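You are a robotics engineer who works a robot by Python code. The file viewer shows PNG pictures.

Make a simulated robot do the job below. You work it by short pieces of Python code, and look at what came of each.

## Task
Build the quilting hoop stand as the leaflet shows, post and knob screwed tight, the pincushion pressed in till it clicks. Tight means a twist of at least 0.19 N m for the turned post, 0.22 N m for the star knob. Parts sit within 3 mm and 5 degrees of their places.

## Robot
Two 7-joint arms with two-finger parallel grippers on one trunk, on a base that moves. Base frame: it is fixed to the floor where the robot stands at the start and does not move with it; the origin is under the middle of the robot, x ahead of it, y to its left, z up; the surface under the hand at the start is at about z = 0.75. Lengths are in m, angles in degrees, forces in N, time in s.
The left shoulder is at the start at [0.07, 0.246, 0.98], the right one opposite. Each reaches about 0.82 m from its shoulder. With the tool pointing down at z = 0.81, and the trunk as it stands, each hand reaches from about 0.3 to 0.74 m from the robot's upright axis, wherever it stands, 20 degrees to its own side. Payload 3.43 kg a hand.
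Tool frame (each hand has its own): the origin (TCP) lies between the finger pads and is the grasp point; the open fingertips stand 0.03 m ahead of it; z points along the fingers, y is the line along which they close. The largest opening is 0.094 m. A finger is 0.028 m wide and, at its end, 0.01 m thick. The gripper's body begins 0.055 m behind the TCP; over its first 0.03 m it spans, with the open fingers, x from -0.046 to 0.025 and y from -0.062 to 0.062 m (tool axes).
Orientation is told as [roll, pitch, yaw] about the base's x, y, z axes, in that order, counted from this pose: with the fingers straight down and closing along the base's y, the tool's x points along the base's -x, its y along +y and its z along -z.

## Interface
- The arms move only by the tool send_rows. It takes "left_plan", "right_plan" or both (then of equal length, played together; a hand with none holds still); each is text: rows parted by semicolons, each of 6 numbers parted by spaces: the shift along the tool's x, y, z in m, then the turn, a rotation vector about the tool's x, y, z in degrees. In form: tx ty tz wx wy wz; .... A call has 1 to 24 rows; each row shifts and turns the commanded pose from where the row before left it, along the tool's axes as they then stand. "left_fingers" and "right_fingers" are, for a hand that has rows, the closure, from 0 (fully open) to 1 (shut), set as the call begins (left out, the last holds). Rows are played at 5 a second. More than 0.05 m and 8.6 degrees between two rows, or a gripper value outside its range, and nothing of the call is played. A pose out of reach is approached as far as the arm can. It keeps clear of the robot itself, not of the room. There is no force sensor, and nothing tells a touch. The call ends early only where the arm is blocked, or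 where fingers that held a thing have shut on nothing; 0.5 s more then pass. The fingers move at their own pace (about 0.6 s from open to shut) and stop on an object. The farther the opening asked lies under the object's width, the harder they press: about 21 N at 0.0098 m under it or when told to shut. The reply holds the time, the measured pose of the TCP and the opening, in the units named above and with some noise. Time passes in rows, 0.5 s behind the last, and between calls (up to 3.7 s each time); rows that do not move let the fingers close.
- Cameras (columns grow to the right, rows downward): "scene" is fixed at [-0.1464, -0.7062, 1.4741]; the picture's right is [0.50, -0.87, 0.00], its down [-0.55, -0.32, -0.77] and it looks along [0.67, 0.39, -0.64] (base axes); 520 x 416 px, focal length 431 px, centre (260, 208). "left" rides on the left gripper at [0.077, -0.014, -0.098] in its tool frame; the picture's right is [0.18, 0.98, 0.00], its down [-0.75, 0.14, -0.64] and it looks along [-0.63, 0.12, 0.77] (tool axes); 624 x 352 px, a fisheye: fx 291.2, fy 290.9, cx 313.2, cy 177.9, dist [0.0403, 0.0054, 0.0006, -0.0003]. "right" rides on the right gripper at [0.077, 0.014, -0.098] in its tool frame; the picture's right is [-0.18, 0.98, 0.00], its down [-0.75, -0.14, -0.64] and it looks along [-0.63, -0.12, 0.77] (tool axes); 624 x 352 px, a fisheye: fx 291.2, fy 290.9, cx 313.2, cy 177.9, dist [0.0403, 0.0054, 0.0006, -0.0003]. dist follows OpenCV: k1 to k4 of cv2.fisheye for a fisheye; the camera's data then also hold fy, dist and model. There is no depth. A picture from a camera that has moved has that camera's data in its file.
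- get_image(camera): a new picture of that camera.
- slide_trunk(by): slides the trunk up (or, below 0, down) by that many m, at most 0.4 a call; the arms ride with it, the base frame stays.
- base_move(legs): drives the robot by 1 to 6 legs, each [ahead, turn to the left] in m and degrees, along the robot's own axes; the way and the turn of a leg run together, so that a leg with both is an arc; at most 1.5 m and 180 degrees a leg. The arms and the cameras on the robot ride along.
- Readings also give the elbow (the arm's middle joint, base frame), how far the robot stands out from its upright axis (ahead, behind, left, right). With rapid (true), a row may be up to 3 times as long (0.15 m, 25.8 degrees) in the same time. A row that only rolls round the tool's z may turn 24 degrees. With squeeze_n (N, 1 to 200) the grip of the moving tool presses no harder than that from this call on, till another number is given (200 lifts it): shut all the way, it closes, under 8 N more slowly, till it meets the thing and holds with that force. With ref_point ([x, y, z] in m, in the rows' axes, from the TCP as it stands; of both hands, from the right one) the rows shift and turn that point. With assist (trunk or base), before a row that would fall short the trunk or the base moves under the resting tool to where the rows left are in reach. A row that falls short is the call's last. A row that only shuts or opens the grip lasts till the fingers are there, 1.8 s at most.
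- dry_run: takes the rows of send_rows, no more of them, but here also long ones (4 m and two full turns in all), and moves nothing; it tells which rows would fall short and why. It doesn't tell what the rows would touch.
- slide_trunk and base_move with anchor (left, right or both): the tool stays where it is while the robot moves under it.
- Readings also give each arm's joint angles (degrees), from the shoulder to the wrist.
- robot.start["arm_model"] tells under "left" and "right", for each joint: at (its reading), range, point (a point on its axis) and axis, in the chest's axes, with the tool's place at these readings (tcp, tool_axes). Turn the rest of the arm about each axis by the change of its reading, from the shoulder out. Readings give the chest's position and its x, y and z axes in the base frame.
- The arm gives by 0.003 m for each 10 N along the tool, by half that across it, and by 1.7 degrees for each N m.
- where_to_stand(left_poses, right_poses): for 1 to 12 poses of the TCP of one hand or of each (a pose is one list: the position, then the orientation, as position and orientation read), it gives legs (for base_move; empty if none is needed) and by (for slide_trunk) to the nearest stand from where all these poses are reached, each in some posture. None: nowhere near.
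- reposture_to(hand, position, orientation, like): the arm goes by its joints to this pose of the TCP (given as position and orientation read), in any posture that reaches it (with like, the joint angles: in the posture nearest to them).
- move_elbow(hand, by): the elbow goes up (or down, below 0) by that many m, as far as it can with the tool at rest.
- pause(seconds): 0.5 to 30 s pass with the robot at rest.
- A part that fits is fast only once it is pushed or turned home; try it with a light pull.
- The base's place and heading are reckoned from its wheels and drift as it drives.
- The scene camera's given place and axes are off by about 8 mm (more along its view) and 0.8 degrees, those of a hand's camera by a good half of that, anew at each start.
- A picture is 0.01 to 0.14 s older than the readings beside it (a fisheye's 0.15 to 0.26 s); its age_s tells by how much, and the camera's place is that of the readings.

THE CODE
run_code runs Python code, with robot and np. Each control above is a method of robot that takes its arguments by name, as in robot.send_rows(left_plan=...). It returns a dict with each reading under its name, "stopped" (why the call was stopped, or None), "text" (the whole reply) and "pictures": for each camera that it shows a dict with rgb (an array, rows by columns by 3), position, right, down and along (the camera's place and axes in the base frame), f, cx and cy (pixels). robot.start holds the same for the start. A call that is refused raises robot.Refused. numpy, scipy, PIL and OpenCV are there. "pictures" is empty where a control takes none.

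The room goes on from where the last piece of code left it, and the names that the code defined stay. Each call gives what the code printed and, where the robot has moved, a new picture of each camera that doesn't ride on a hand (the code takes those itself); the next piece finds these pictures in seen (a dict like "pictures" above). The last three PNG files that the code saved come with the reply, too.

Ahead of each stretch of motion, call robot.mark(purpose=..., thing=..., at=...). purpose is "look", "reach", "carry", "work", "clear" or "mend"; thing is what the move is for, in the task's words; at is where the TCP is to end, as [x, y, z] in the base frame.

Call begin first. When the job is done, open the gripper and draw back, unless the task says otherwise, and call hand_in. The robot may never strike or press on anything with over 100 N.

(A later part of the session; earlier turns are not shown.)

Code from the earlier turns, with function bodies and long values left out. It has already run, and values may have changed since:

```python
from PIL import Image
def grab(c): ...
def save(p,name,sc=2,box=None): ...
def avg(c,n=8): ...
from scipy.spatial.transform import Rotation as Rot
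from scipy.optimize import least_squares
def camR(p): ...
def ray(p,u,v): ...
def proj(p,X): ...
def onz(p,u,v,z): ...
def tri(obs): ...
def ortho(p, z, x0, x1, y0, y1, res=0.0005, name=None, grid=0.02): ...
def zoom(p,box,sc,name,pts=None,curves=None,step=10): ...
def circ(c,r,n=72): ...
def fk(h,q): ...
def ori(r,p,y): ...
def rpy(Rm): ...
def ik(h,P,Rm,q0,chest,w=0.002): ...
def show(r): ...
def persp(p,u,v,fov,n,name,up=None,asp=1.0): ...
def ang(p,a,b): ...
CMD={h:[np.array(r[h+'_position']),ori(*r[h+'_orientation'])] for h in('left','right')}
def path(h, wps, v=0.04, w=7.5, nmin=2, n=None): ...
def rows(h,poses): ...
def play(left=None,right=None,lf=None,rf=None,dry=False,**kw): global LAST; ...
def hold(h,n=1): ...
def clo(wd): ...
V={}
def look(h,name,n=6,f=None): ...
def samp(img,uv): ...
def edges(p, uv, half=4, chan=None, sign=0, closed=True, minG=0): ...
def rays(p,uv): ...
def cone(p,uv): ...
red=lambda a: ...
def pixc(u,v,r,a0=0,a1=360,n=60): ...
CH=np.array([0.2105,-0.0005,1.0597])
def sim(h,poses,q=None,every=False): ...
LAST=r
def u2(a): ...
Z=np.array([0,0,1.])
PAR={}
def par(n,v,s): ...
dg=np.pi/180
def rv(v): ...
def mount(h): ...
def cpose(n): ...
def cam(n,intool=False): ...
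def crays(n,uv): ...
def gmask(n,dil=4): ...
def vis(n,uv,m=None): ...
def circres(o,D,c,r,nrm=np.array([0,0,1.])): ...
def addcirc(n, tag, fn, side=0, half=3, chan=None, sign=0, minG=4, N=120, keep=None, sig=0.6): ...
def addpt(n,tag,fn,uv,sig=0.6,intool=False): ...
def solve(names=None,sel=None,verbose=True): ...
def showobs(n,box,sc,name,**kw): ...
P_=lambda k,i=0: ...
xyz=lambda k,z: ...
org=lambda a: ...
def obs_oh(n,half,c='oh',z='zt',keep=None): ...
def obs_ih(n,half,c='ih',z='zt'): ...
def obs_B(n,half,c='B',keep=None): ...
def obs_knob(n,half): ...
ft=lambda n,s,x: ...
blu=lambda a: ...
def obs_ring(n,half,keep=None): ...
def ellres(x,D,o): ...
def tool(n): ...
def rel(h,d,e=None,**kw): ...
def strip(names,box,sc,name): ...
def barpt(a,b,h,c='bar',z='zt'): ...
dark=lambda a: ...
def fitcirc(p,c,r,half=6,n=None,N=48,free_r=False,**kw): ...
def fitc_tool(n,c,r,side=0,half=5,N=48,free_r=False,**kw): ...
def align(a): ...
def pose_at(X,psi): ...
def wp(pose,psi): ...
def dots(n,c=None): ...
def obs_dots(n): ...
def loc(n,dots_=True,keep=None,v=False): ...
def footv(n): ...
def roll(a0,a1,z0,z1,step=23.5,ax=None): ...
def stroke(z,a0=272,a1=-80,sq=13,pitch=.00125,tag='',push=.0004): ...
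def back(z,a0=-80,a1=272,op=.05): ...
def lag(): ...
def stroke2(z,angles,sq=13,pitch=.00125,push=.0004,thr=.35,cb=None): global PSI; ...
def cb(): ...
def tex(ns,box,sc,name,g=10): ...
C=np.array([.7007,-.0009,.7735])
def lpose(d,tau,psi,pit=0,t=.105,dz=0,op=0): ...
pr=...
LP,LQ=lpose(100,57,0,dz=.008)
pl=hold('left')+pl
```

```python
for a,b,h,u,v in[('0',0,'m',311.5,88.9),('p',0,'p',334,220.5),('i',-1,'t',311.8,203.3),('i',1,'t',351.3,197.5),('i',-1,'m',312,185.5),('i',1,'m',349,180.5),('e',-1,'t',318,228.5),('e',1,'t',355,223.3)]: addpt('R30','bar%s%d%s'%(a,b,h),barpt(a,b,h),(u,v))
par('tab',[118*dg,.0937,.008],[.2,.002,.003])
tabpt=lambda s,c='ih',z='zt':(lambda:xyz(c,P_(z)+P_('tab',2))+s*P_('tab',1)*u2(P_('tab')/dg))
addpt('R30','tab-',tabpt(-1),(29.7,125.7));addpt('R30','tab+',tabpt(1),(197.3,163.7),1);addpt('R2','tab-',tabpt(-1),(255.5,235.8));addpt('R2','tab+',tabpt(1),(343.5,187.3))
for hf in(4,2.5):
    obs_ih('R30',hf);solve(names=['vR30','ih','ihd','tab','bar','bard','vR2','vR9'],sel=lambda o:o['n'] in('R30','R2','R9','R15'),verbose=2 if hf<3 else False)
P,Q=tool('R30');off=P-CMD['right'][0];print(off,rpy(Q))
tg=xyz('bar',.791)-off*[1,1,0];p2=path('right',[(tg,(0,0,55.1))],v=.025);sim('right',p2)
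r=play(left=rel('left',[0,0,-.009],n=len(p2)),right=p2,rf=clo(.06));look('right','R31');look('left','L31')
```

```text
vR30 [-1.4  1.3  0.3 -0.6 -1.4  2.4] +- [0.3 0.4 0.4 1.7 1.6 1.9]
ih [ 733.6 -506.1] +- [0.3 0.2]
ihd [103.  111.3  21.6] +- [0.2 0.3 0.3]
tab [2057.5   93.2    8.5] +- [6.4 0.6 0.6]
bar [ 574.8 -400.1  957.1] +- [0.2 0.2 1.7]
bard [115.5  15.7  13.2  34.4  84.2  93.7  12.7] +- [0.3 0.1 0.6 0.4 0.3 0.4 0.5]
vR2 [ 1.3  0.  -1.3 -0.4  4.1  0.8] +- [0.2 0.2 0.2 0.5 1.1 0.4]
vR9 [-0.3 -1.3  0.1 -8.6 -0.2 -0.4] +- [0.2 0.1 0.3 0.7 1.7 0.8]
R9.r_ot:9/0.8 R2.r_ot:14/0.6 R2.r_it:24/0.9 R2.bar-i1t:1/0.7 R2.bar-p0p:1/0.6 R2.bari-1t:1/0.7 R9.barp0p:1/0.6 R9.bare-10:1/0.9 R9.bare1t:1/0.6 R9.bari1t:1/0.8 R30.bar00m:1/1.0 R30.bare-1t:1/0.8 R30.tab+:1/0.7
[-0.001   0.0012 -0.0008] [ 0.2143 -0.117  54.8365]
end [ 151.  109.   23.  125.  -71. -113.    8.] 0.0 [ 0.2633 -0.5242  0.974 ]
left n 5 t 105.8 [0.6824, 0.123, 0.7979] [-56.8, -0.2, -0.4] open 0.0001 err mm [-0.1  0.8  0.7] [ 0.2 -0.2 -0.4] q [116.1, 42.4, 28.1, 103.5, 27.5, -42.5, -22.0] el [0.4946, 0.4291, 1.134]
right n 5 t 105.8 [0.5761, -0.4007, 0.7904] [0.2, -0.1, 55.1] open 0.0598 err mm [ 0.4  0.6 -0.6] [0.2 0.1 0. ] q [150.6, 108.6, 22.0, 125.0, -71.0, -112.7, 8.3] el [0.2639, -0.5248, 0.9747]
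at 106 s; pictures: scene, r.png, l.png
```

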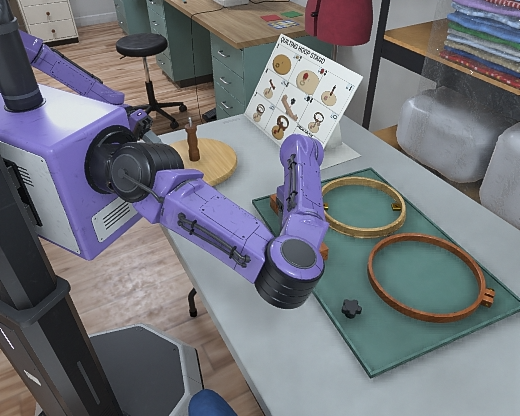

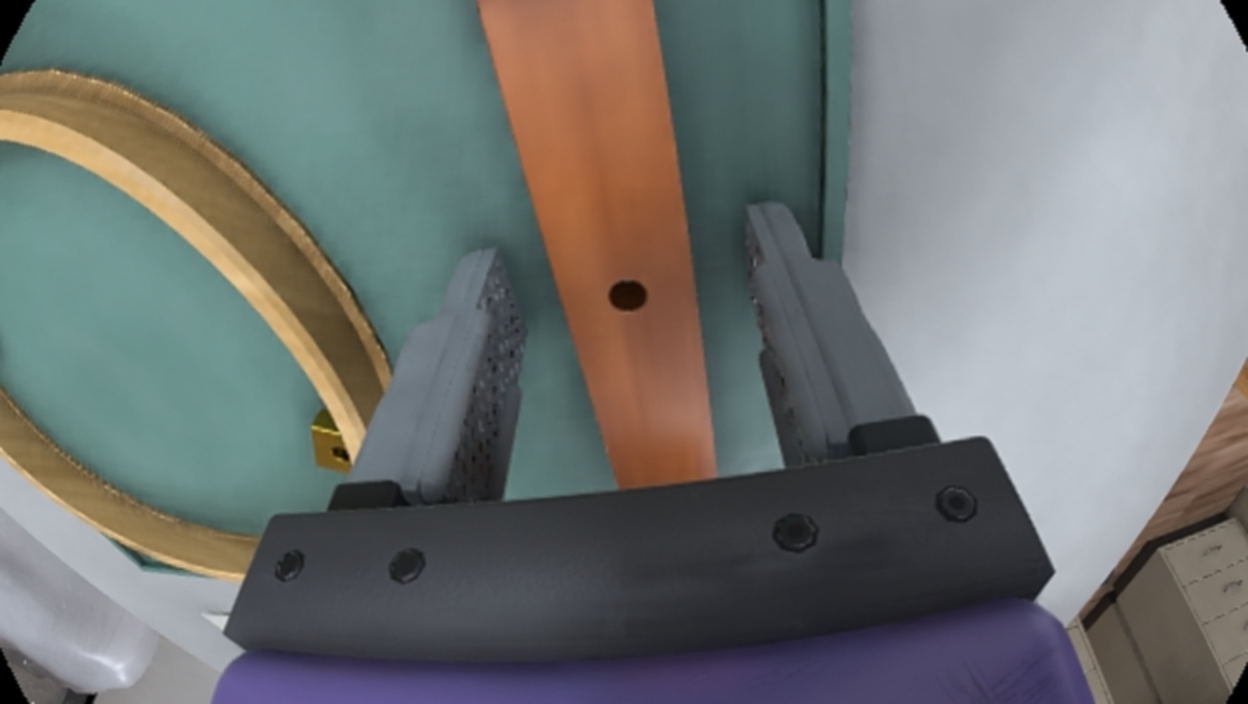

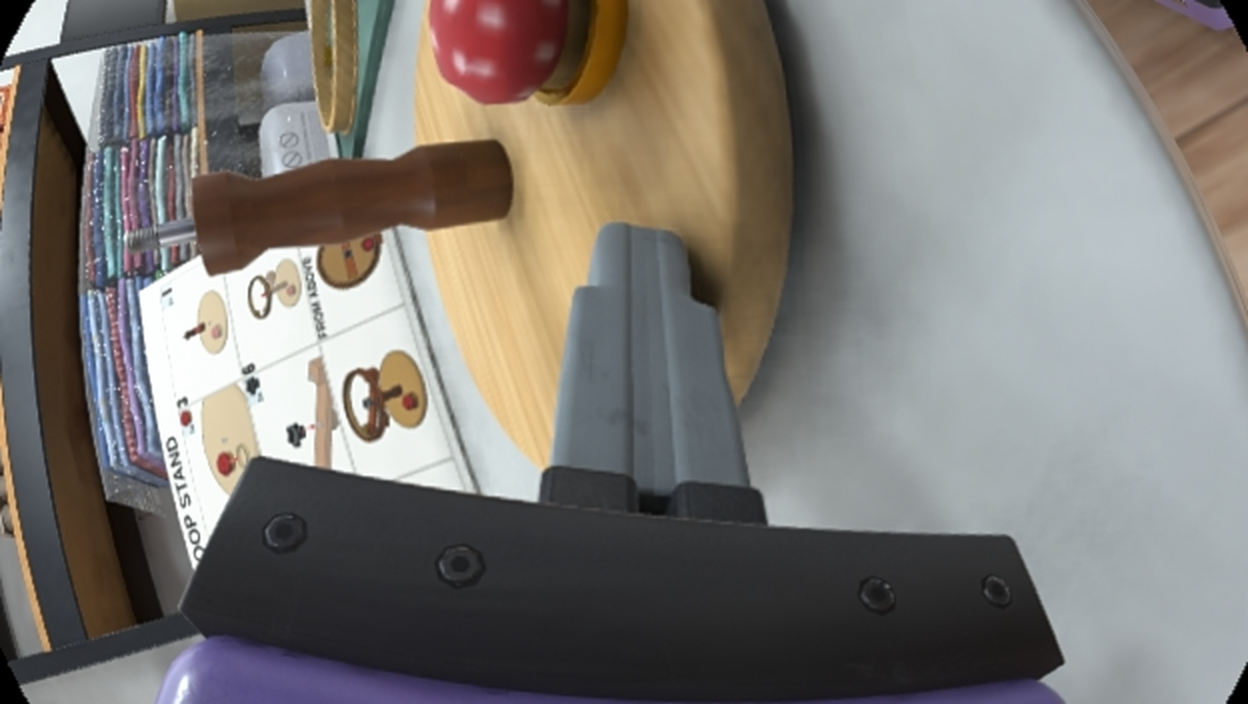

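```python
r=play(right=hold('right'),rf=1.0);look('right','R32',f='a.png');assert .027<r['right_opening']<.034
robot.mark(purpose='carry',thing='crossbar',at=[0.701,-0.001,0.917])
pr=path('right',[((.578,-.395,.85),(0,0,55.3)),((.615,-.28,.955),(0,0,56)),((.66,-.13,.978),(0,0,57.2)),((.7022,-.002,.958),(0,0,58))],v=.036)
r=play(right=pr);look('right','R33');look('left','L33')
```

```text
right n 1 t 106.6 [0.5748, -0.4002, 0.7896] [0.2, -0.1, 55.1] open 0.0318 err mm [-0.9  1.1 -1.4] [0.2 0.1 0. ] q [150.2, 108.8, 22.3, 125.2, -71.1, -112.9, 8.3] el [0.2616, -0.5227, 0.9749]
right n 16 t 110.4 [0.7029, 0.0014, 0.9579] [0.3, 0.0, 57.8] open 0.032 err mm [ 0.7  3.4 -0.1] [ 0.2  0.3 -0.2] q [126.7, 10.1, 59.8, 86.2, -24.7, -88.3, 28.5] el [0.5221, -0.273, 1.2209]
at 110 s; pictures: scene, a.png, r.png, l.png
```

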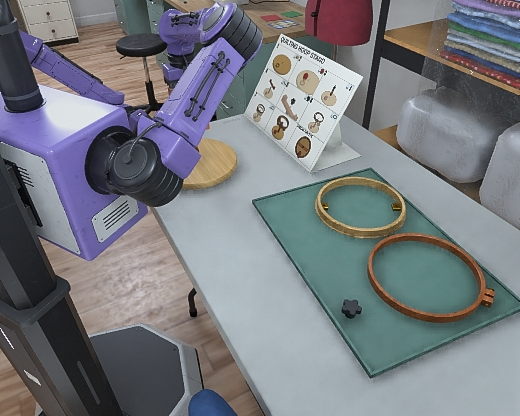

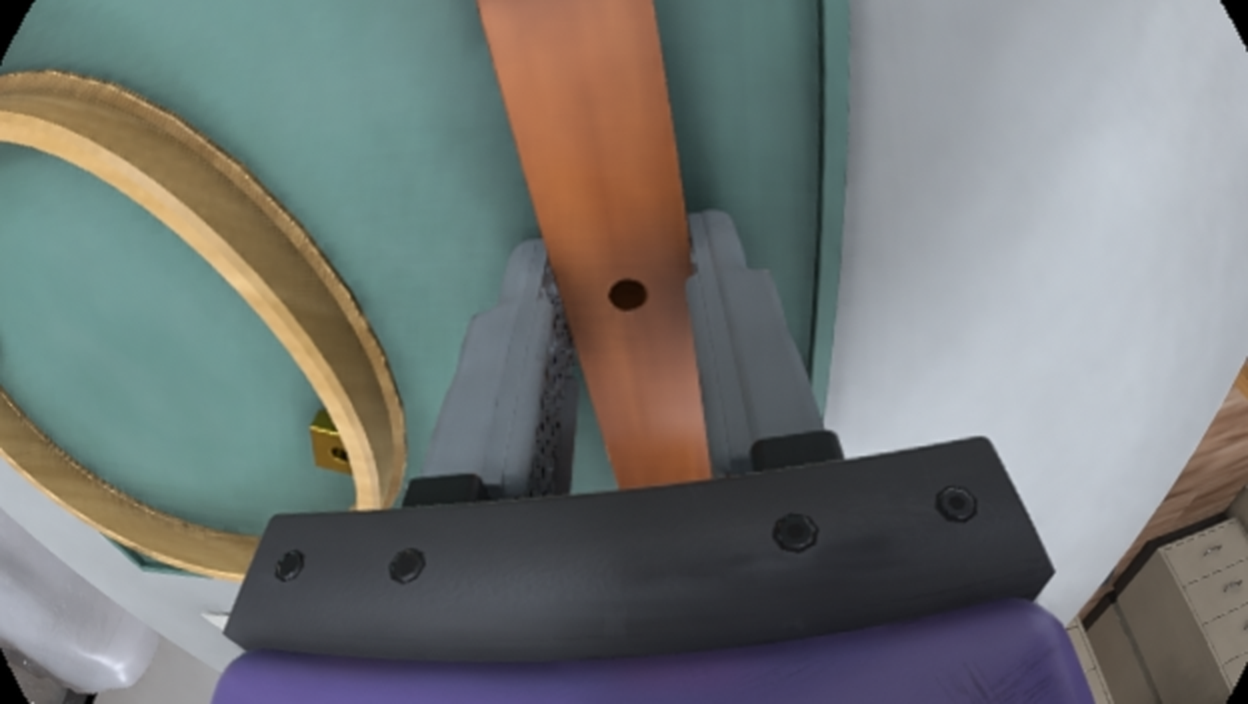

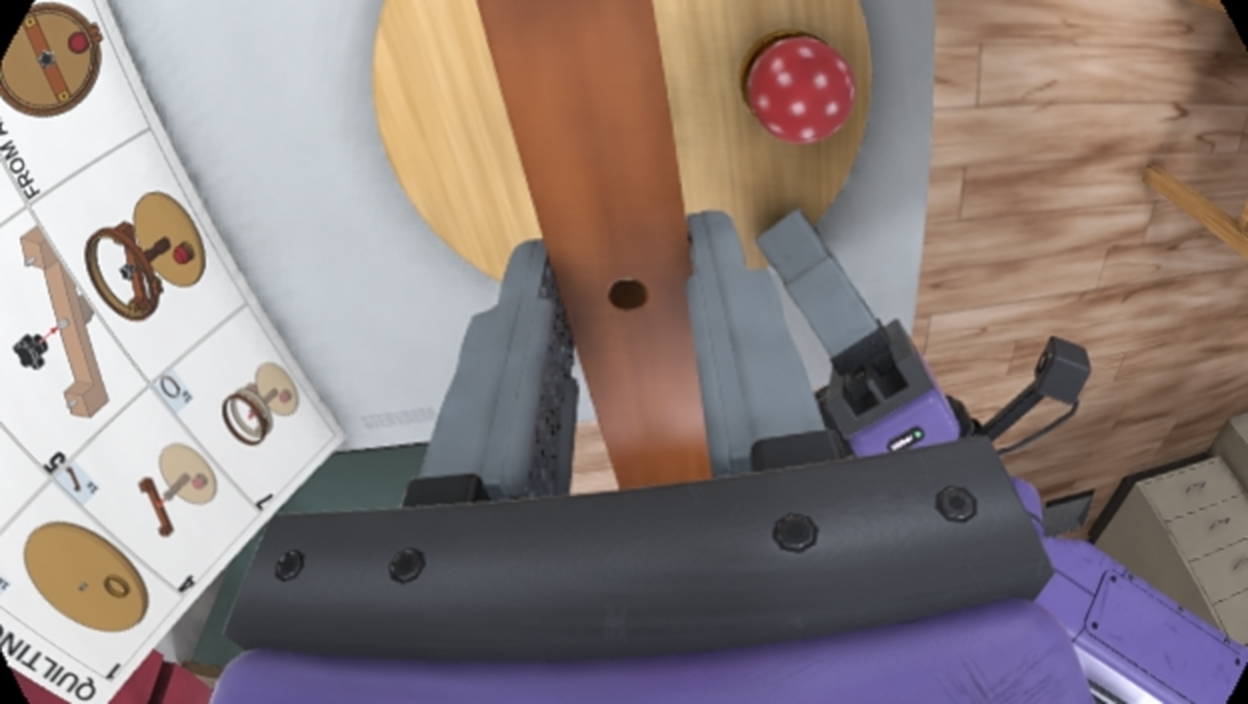

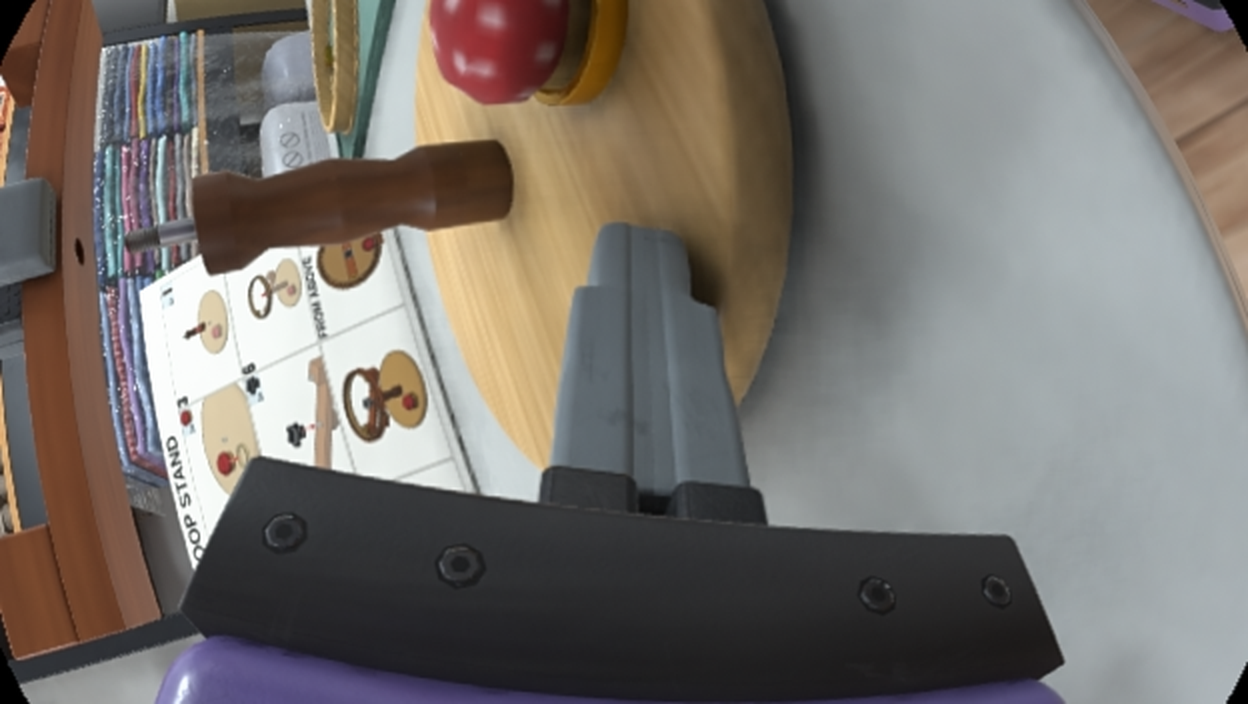

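```python
hole=fitc_tool('R33',[0,0,.0197],.0046,half=4,N=24)
P,Q=loc('R33',v=True,keep=lambda uv,X:(uv[:,0]<240)|((uv[:,0]>400)&(uv[:,1]<105)));print('hole',P+Q@(hole+[0,0,.0135]),P-CMD['right'][0],rpy(Q))
loc('L33',False,v=True)
zoom(cam('L33'),(20,75,130,150),11,'a.png',curves=[[C+z*Z for z in np.arange(.1,.16,.002)],circ(C+.1096*Z,.017),circ(P+Q@(hole+[0,0,.0135]),.0046,24)])
```

```text
fit [ 0.0002 -0.0001  0.0197] 0.0046 0.19 24
[-1.7 -0.1  0.6 -0.8  3.4  1.8] [('B_t', 43), ('dot5', 1), ('dot4', 1), ('dot3', 1), ('dot1', 1)]
hole [0.7009 0.0011 0.9253] [-0.001   0.0033  0.0005] [ 0.4375  0.1423 57.9024]
[ 0.5  0.7 -1.1  5.7 -0.6  1.3] [('B_t', 34), ('B_b', 8)]
at 110 s; pictures: a.png
```

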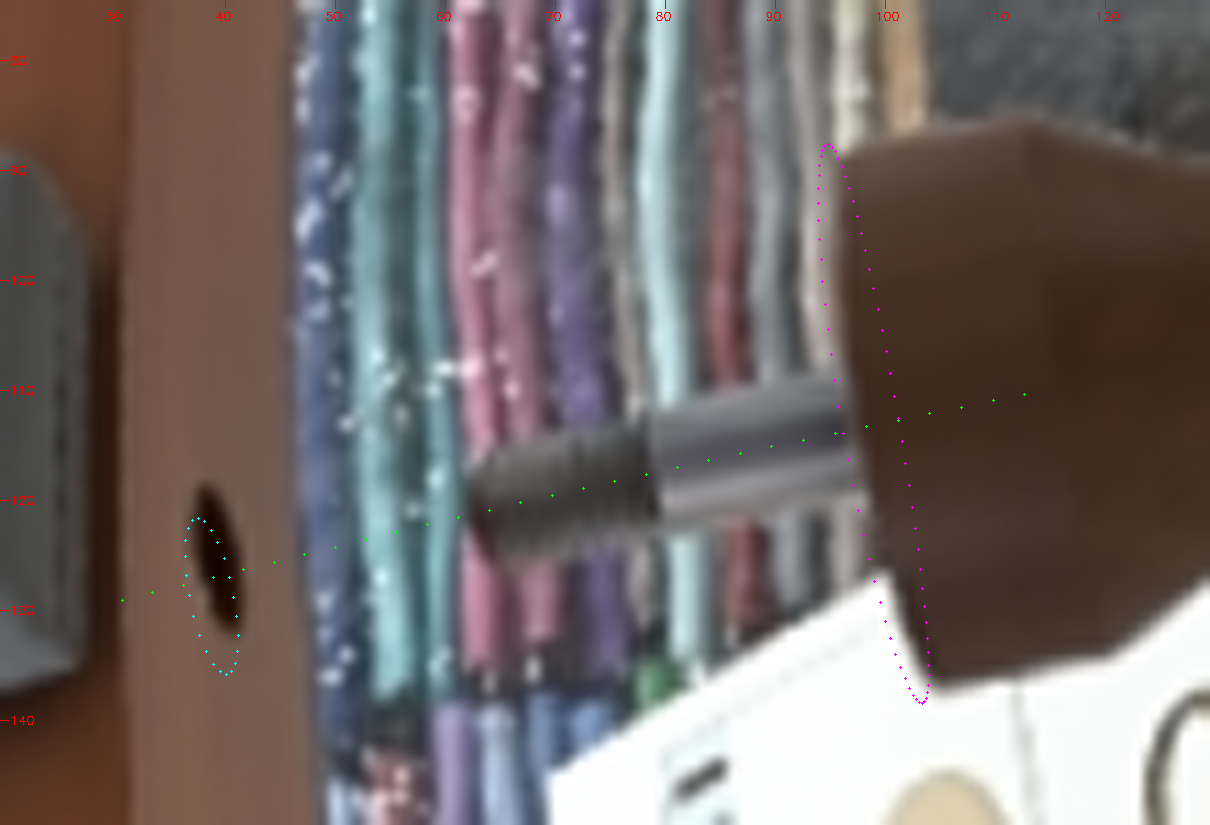

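```python
r=play(right=rel('right',[.0008,-.0004,-.0125],n=3));look('right','R34');look('left','L34',f='/tmp/l.bmp')
P,Q=loc('R34',v=True,keep=lambda uv,X:(uv[:,0]<240)|((uv[:,0]>400)&(uv[:,1]<105)));print('hole',P+Q@(hole+[0,0,.0135]),P-CMD['right'][0],rpy(Q))
def lcam(n):
    p=cam('L33');p['rgb']=V[n]['rgb'];return p
axl=[C+z*Z for z in np.arange(.1,.18,.002)]
zoom(lcam('L34'),(20,75,130,150),11,'a.png',curves=[axl,circ(C+.1096*Z,.017),circ(P+Q@(hole+[0,0,.0135]),.0046,24)])
```

```text
right n 3 t 111.5 [0.7026, 0.0, 0.9456] [0.2, -0.1, 57.8] open 0.032 err mm [-0.4  2.4  0.1] [ 0.2  0.1 -0.2] q [125.8, 10.2, 59.0, 86.9, -26.2, -86.4, 28.0] el [0.5266, -0.2709, 1.2161]
[-0.2  0.3  0.7  1.   0.4  0.2] [('B_t', 42), ('dot5', 1), ('dot4', 1), ('dot3', 1), ('dot1', 1)]
hole [0.7022 0.0002 0.9131] [-0.0006  0.0027  0.0008] [ 0.2514 -0.1334 57.8086]
at 111 s; pictures: scene, r.png, a.png
```

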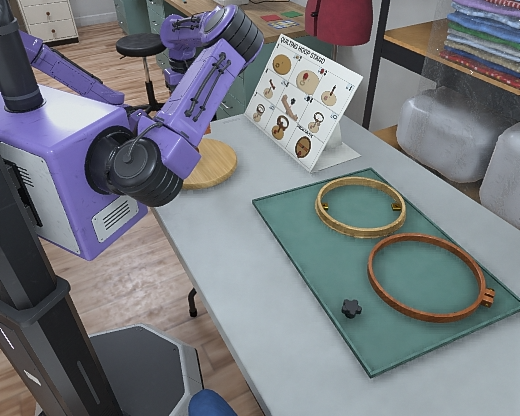

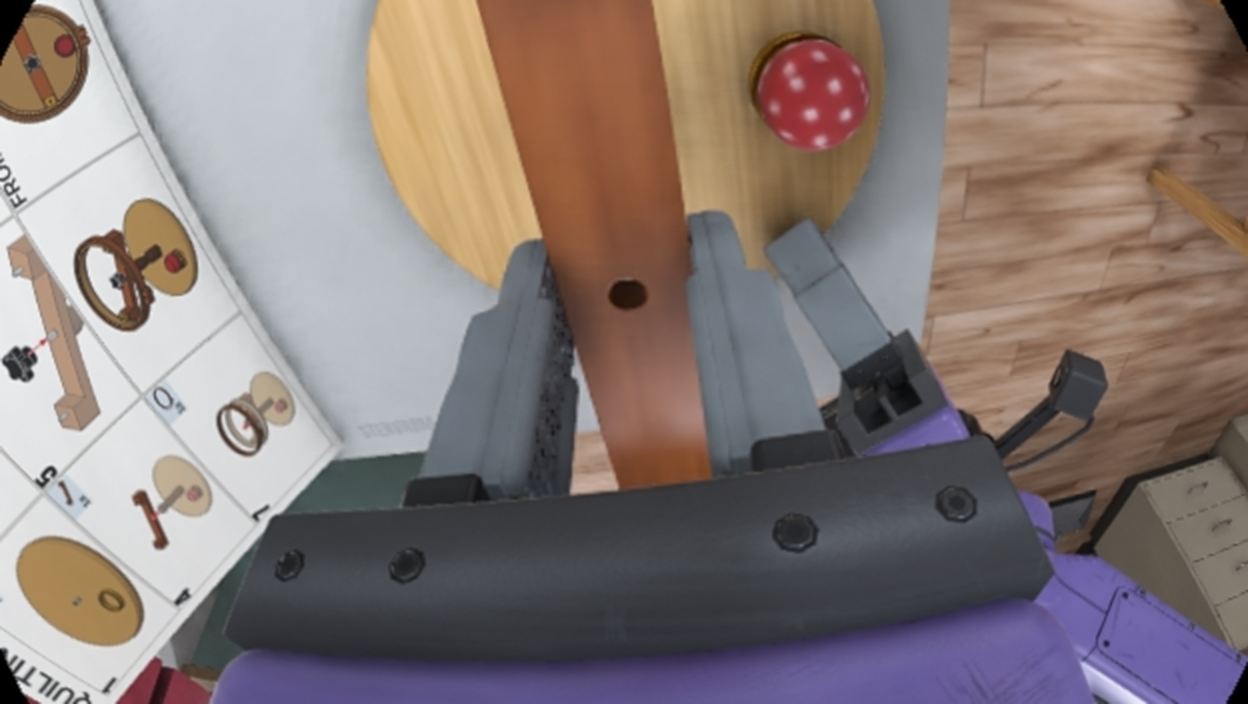

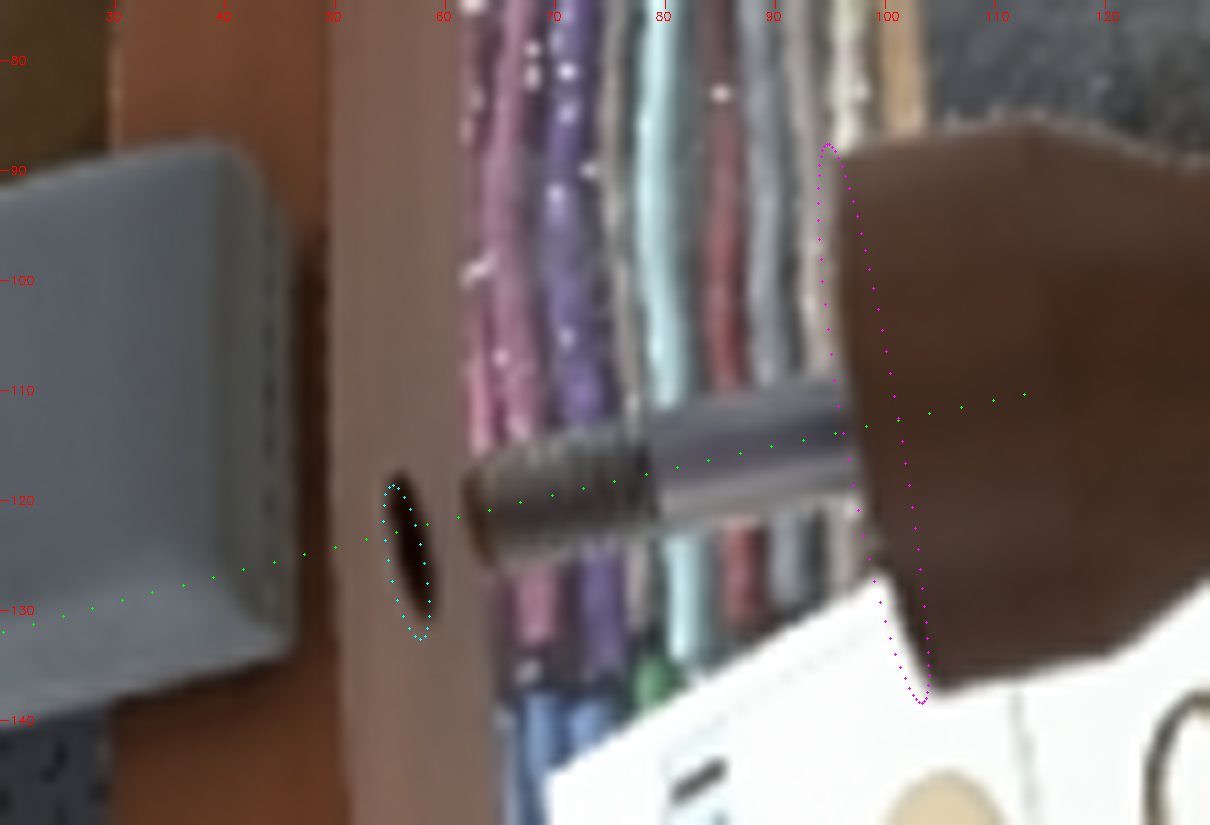

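```python
p0,Q0=CMD['right'];r=play(right=[(p0+[-.0009,-.00035,z],Q0) for z in(-.001,-.003,-.005,-.0075)]);look('right','R35');look('left','L35',f='/tmp/l.bmp')
zoom(lcam('L35'),(20,75,130,150),8,'a.png',curves=[axl])
```

```text
right n 4 t 112.6 [0.7001, -0.0009, 0.9384] [0.2, -0.1, 57.8] open 0.032 err mm [-2.   1.9  0.4] [ 0.2  0.1 -0.2] q [125.5, 10.4, 58.6, 87.7, -27.1, -85.2, 27.9] el [0.5238, -0.2743, 1.2139]
at 113 s; pictures: scene, r.png, a.png
```

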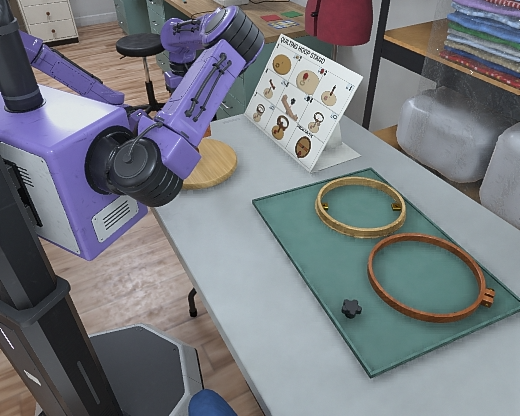

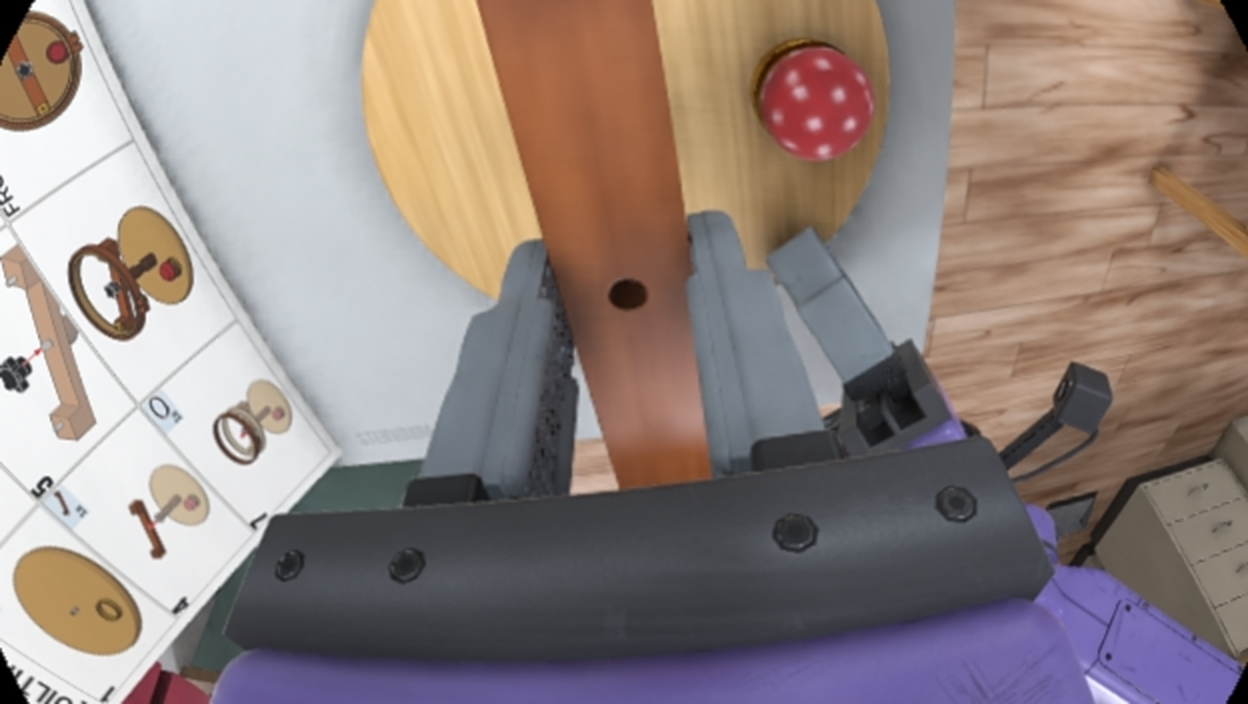

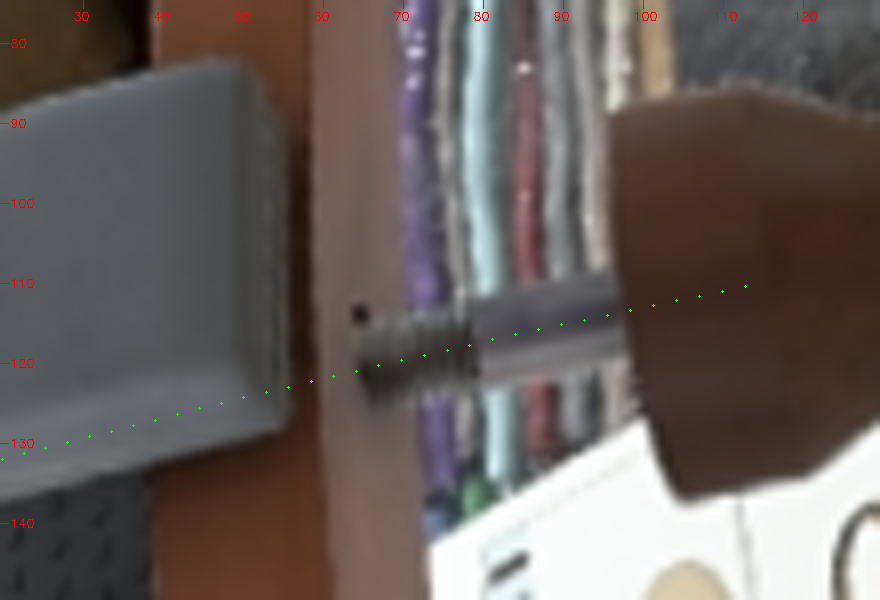

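```python
r=play(right=rel('right',[.0005,.0002,-.008],n=3))
if r['right_position'][2]-CMD['right'][0][2]<.003:
    r=play(right=rel('right',[0,0,-.015],(0,0,58.1),n=4))
look('right','R36');look('left','L36',f='/tmp/l.bmp')
P,Q=loc('R36',v=True,keep=lambda uv,X:(uv[:,0]<240)|((uv[:,0]>400)&(uv[:,1]<115)));print('hole',P+Q@(hole+[0,0,.0135]),P-CMD['right'][0],rpy(Q))
zoom(lcam('L36'),(20,75,130,150),8,'a.png',curves=[axl])
```

```text
right n 3 t 113.7 [0.7018, -0.0012, 0.9299] [0.2, -0.1, 57.7] open 0.032 err mm [-0.8  1.4 -0.1] [ 0.2  0.1 -0.3] q [125.0, 10.2, 58.1, 87.9, -27.9, -84.1, 27.7] el [0.527, -0.2731, 1.2145]
right n 4 t 114.9 [0.7019, -0.0009, 0.9167] [0.2, -0.1, 57.8] open 0.032 err mm [-0.7  1.7  1.7] [ 0.2  0.1 -0.3] q [123.9, 9.8, 57.2, 88.4, -29.6, -81.9, 27.3] el [0.5308, -0.2726, 1.2075]
[-0.8  0.4  0.3  0.2  0.5  0.8] [('B_t', 41), ('dot5', 1), ('dot4', 1), ('dot3', 1), ('dot1', 1)]
hole [ 0.701  -0.0007  0.8838] [-0.0015  0.002   0.002 ] [ 0.2315 -0.0959 57.8475]
at 115 s; pictures: scene, r.png, a.png
```

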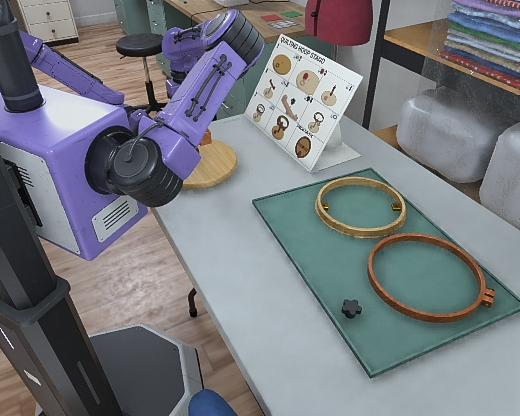

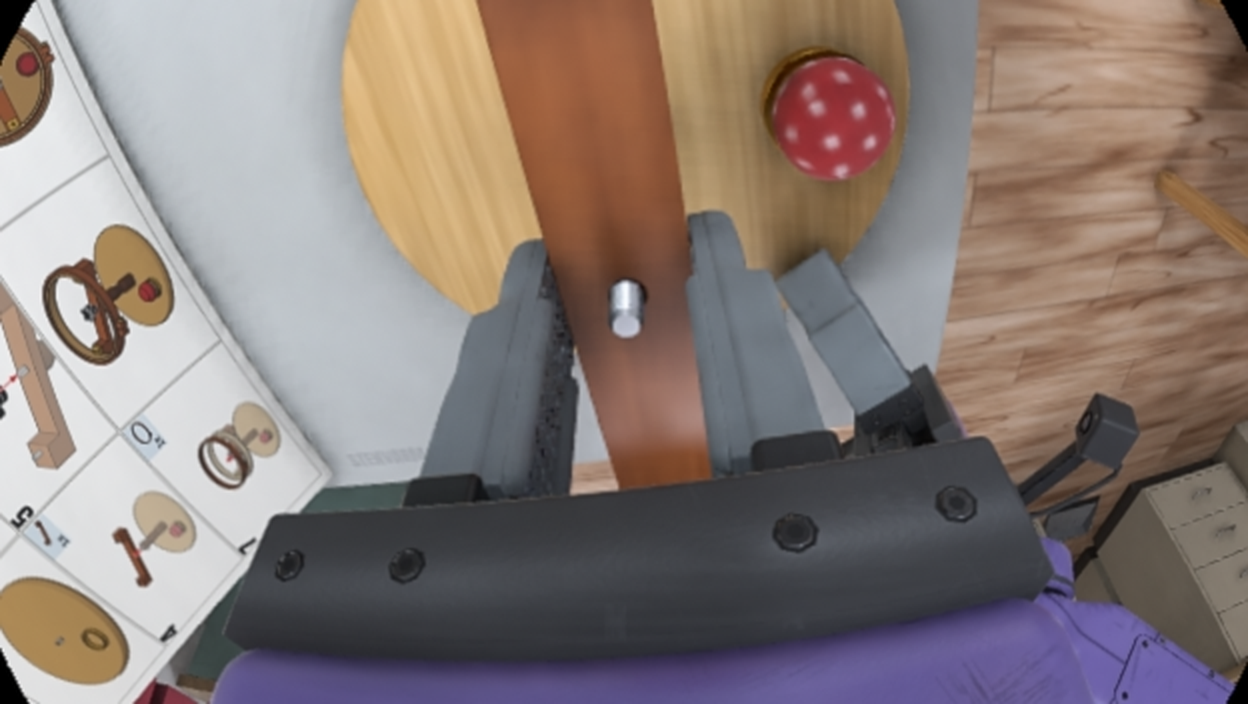

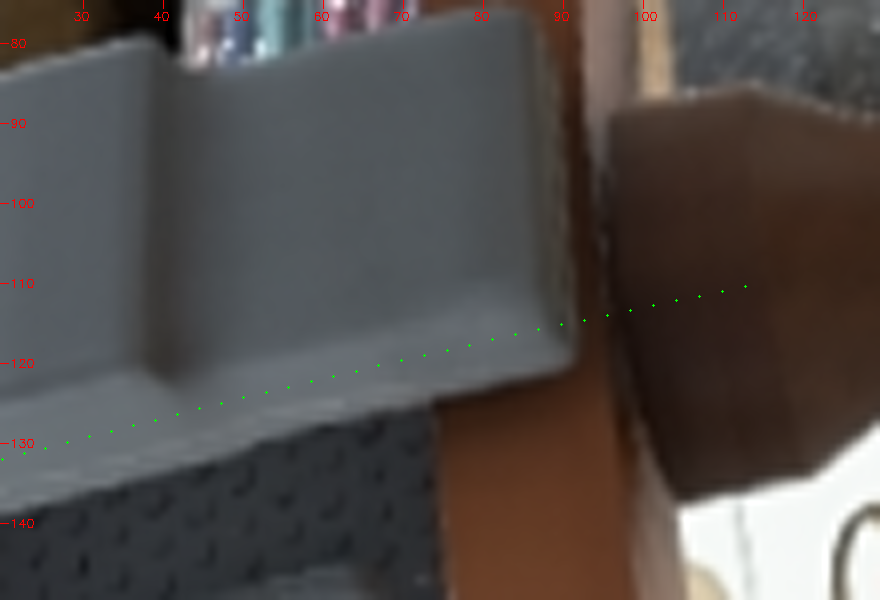

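```python
def baryaw(n,z=None,c=None,a0=58,rng=(-.075,.075),intool=False):
    p=cam(n);c=np.r_[C[:2],.8967 if z is None else z];out=[]
    for s in(-1,1):
        X=np.array([c+a*u2(a0)+s*.0158*u2(a0+90) for a in np.linspace(*rng,60)]);uv=proj(p,X);e,ok,g=edges(p,uv,6,closed=False,minG=8);ok&=vis(n,uv)
        W=np.array([onz(p,*q,c[2]) for q in e[ok]])-c;A=W@u2(a0);B_=W@u2(a0+90)
        f=least_squares(lambda x:(x[0]*A+x[1]-B_)*2000,[0,s*.0158],loss='cauchy');out.append((round(a0+np.degrees(f.x[0]),2),round(f.x[1]*1000,1),int(ok.sum())))
    return out
print(baryaw('R36'),np.degrees(np.arctan2(*(PAR['ring']-PAR['B'][:2])[::-1]))-90)
r=play(right=rel('right',[0,0,-.002],n=2));look('right','R37');look('left','L37',f='/tmp/l.bmp');strip(['L36','L37'],(70,70,130,150),10,'a.png')
```

```text
[(np.float64(57.52), np.float64(-16.3), 34), (np.float64(57.48), np.float64(15.9), 17)] 58.090458923688686
right n 2 t 115.5 [0.7018, -0.0008, 0.9167] [0.2, 0.0, 58.2] open 0.032 err mm [-0.8  1.8  3.7] [0.1 0.2 0.1] q [123.8, 9.8, 57.3, 88.3, -29.7, -81.9, 26.9] el [0.5308, -0.2726, 1.2075]
at 116 s; pictures: scene, r.png, a.png
```

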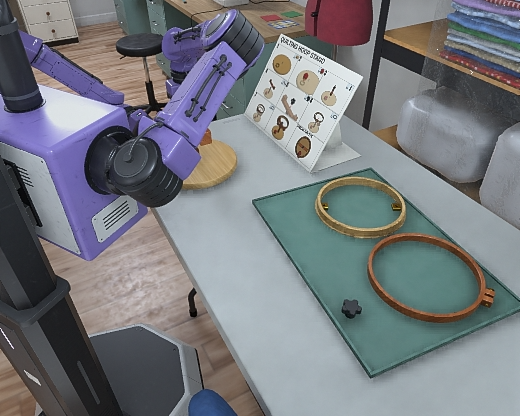

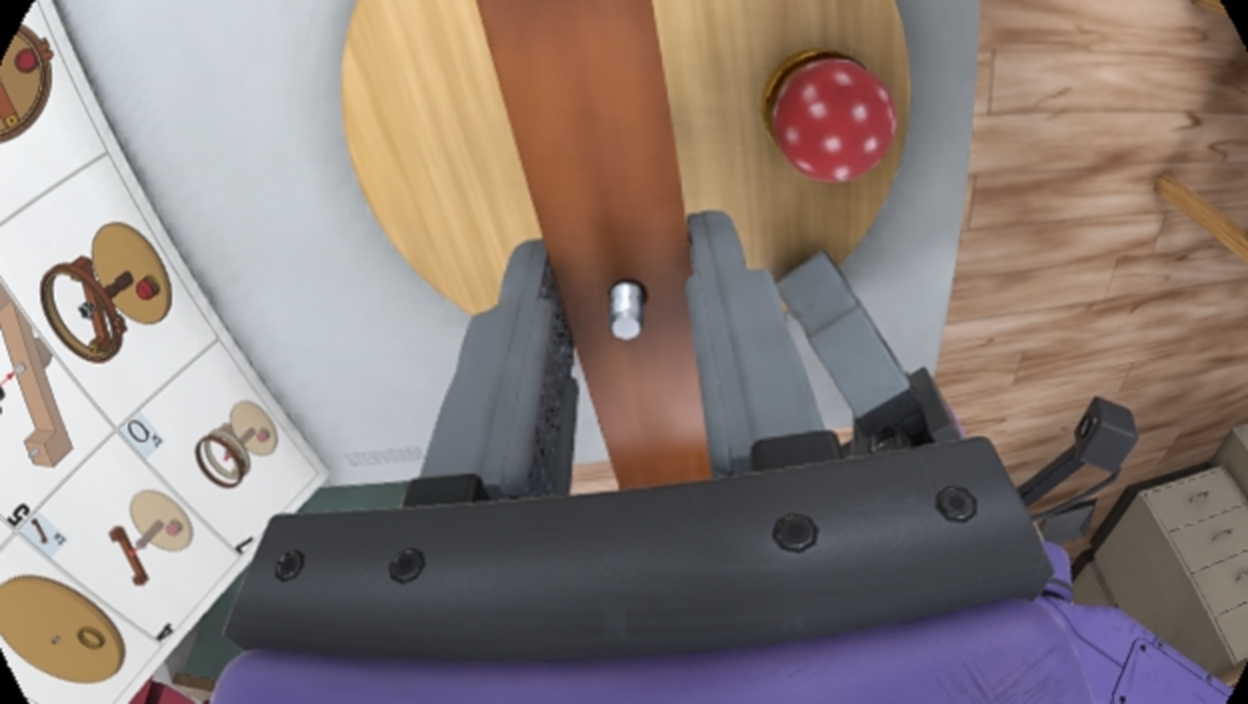

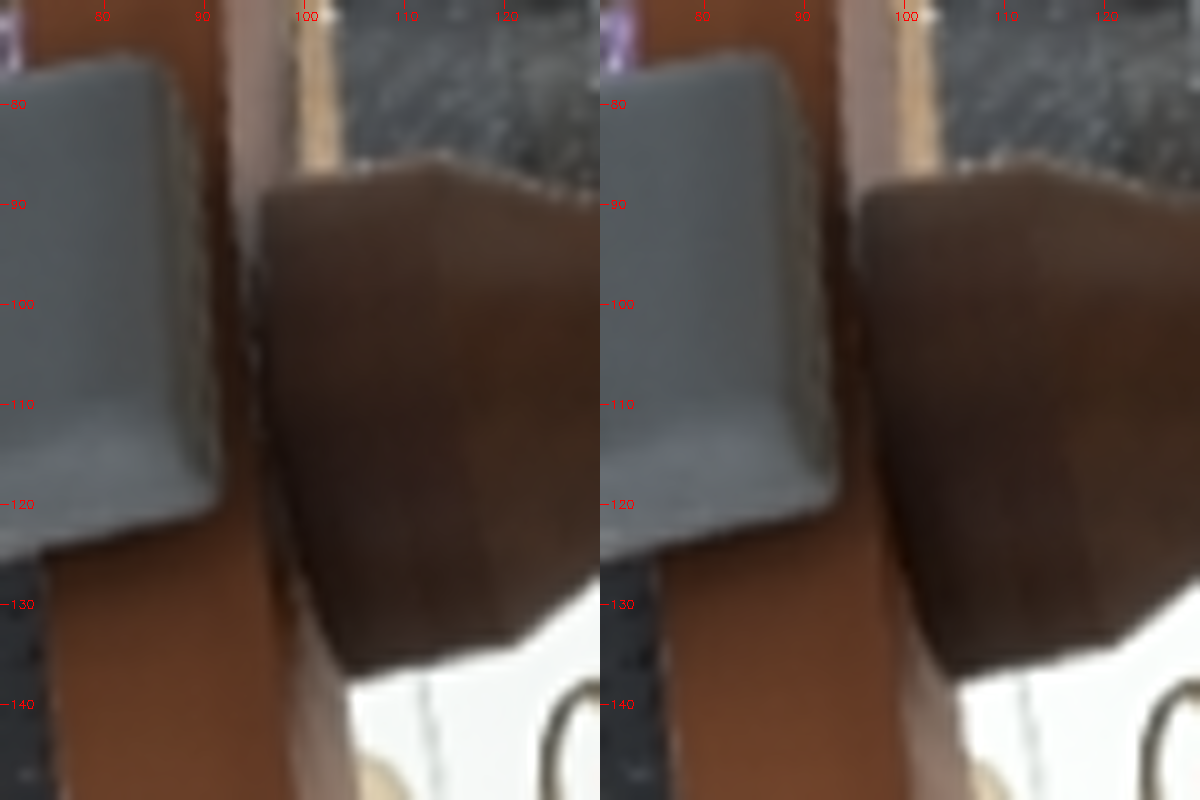

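```python
kc=PAR['knob'];ims=[ortho(cam(n),P_('zt')+.0253,kc[0]-.028,kc[0]+.028,kc[1]-.028,kc[1]+.028,.0001,None,.01)[:550,:550] for n in('R3','R6','R15')]
Image.fromarray(np.hstack(ims)).save('a.png');print(kc)
```

```text
[ 0.4024 -0.6021]
at 116 s; pictures: a.png
```

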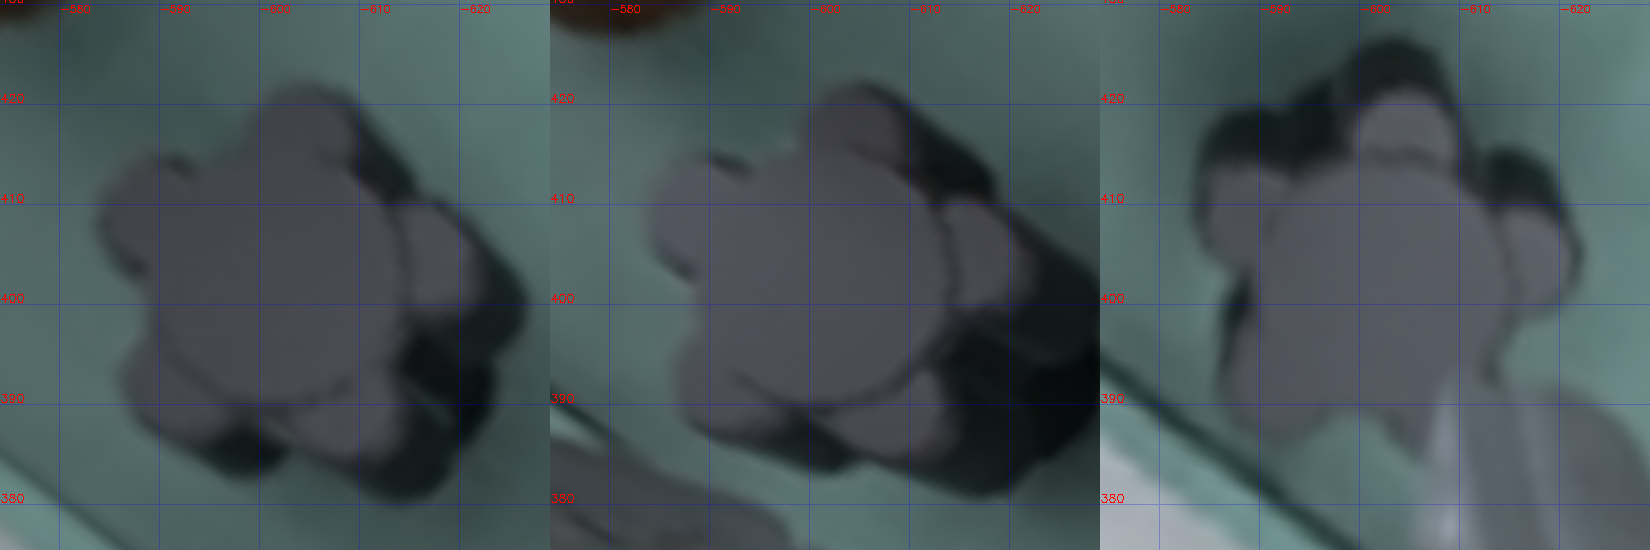

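```python
for psi in(117,153,189):
    sv=[x.copy() for x in CMD['right']]
    pr=hold('right',2)+path('right',[((.702,-.003,.965),(0,0,60)),((.67,-.08,.99),(0,0,72)),((.53,-.42,.95),(0,0,psi-35)),((.4035,-.6025,.85),(0,0,psi))],w=8.3,n=22)
    q=sim('right',pr);CMD['right']=list(pr[-1]);p2=path('right',[((.4035,-.6025,.797),(0,0,psi))]);q=sim('right',p2,q);CMD['right']=list(p2[-1])
    p3=path('right',[((.41,-.59,.87),(0,0,psi+5)),((.56,-.34,.98),(0,0,psi+50)),((.66,-.1,.99),(0,0,250)),((.7025,-.002,.96),(0,0,272))]);q=sim('right',p3,q)
    CMD['right']=sv
```

```text
end [ 137.  142.   72.  117.  -46. -162.  -71.] 0.0 [ 0.1432 -0.4454  0.8975]
end [ 133.  145.   66.  116.  -68. -137.  -92.] 0.0 [ 0.1255 -0.435   0.901 ]
end [  87.   15.  108.   87.  -43. -136. -150.] 0.0 [ 0.5675 -0.2943  1.0547]
end [ 137.  142.   72.  117.  -46. -162. -107.] 0.0 [ 0.1432 -0.4454  0.8975]
end [ 133.  145.   66.  116.  -68. -137. -128.] 0.0 [ 0.1255 -0.435   0.901 ]
end [  92.   16.  102.   87.  -43. -129. -155.] 0.0 [ 0.5662 -0.2995  1.0747]
end [ 137.  142.   72.  117.  -46. -162. -143.] 0.0 [ 0.1432 -0.4454  0.8975]
end [ 133.  145.   66.  116.  -68. -137. -164.] 0.0 [ 0.1255 -0.435   0.9009]
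end [  97.   17.   96.   87.  -42. -122. -159.] 0.0 [ 0.5635 -0.303   1.0968]
at 116 s; pictures: none, as the robot has not moved
```

```python
robot.mark(purpose='clear',thing='crossbar',at=[0.695,-0.02,0.995])
r=play(right=hold('right',2)+path('right',[((.702,-.003,.96),(0,0,58.5)),((.695,-.02,.995),(0,0,66))]),rf=clo(.07));look('right','R38');look('left','L38')
qt,e=ik('right',np.array([.4035,-.6025,.86]),ori(0,0,153),np.array([85,130,92,115,-55,-105,-135.]),CH);print(qt,e,fk('right',qt)[2]+CH)
q0=np.array(LAST['right_joint angles'])
for s in np.linspace(0,1,9): p_,R_,el=fk('right',q0+s*(qt-q0));print(p_+CH,rpy(R_).round(),el+CH)
```

```text
right n 6 t 117.5 [0.6936, -0.0186, 0.9955] [0.0, -0.4, 66.0] open 0.0699 err mm [-1.4  1.4  0.5] [ 0.4 -0.2  0. ] q [129.7, 15.0, 62.6, 88.8, -22.6, -93.7, 22.4] el [0.511, -0.2967, 1.2334]
[  86.2166  135.4413   89.6898  117.4351  -56.2788 -104.1164 -138.3749] 0.001450713260715748 [ 0.0953 -0.4709  1.0719]
[ 0.6946 -0.018   0.9959] [-0. -0. 66.] [ 0.5095 -0.2961  1.2323]
[ 0.7156 -0.087   0.9916] [ 3. -7. 80.] [ 0.5055 -0.3682  1.1986]
[ 0.7257 -0.1646  0.9756] [  1. -13.  93.] [ 0.4817 -0.4321  1.1587]
[ 0.7204 -0.2477  0.9507] [ -4. -16. 105.] [ 0.4386 -0.4837  1.1187]
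[ 0.6964 -0.3328  0.9208] [-10. -15. 116.] [ 0.3793 -0.5192  1.0844]
[ 0.6515 -0.4155  0.8912] [-13. -11. 126.] [ 0.3087 -0.5363  1.0606]
[ 0.5857 -0.4912  0.8675] [-13.  -6. 135.] [ 0.2331 -0.5336  1.0502]
[ 0.5015 -0.5551  0.8555] [ -8.  -1. 144.] [ 0.1596 -0.5113  1.0544]
[ 0.4035 -0.6025  0.86  ] [  0.  -0. 153.] [ 0.0953 -0.4709  1.0719]
at 118 s; pictures: scene, r.png, l.png
```

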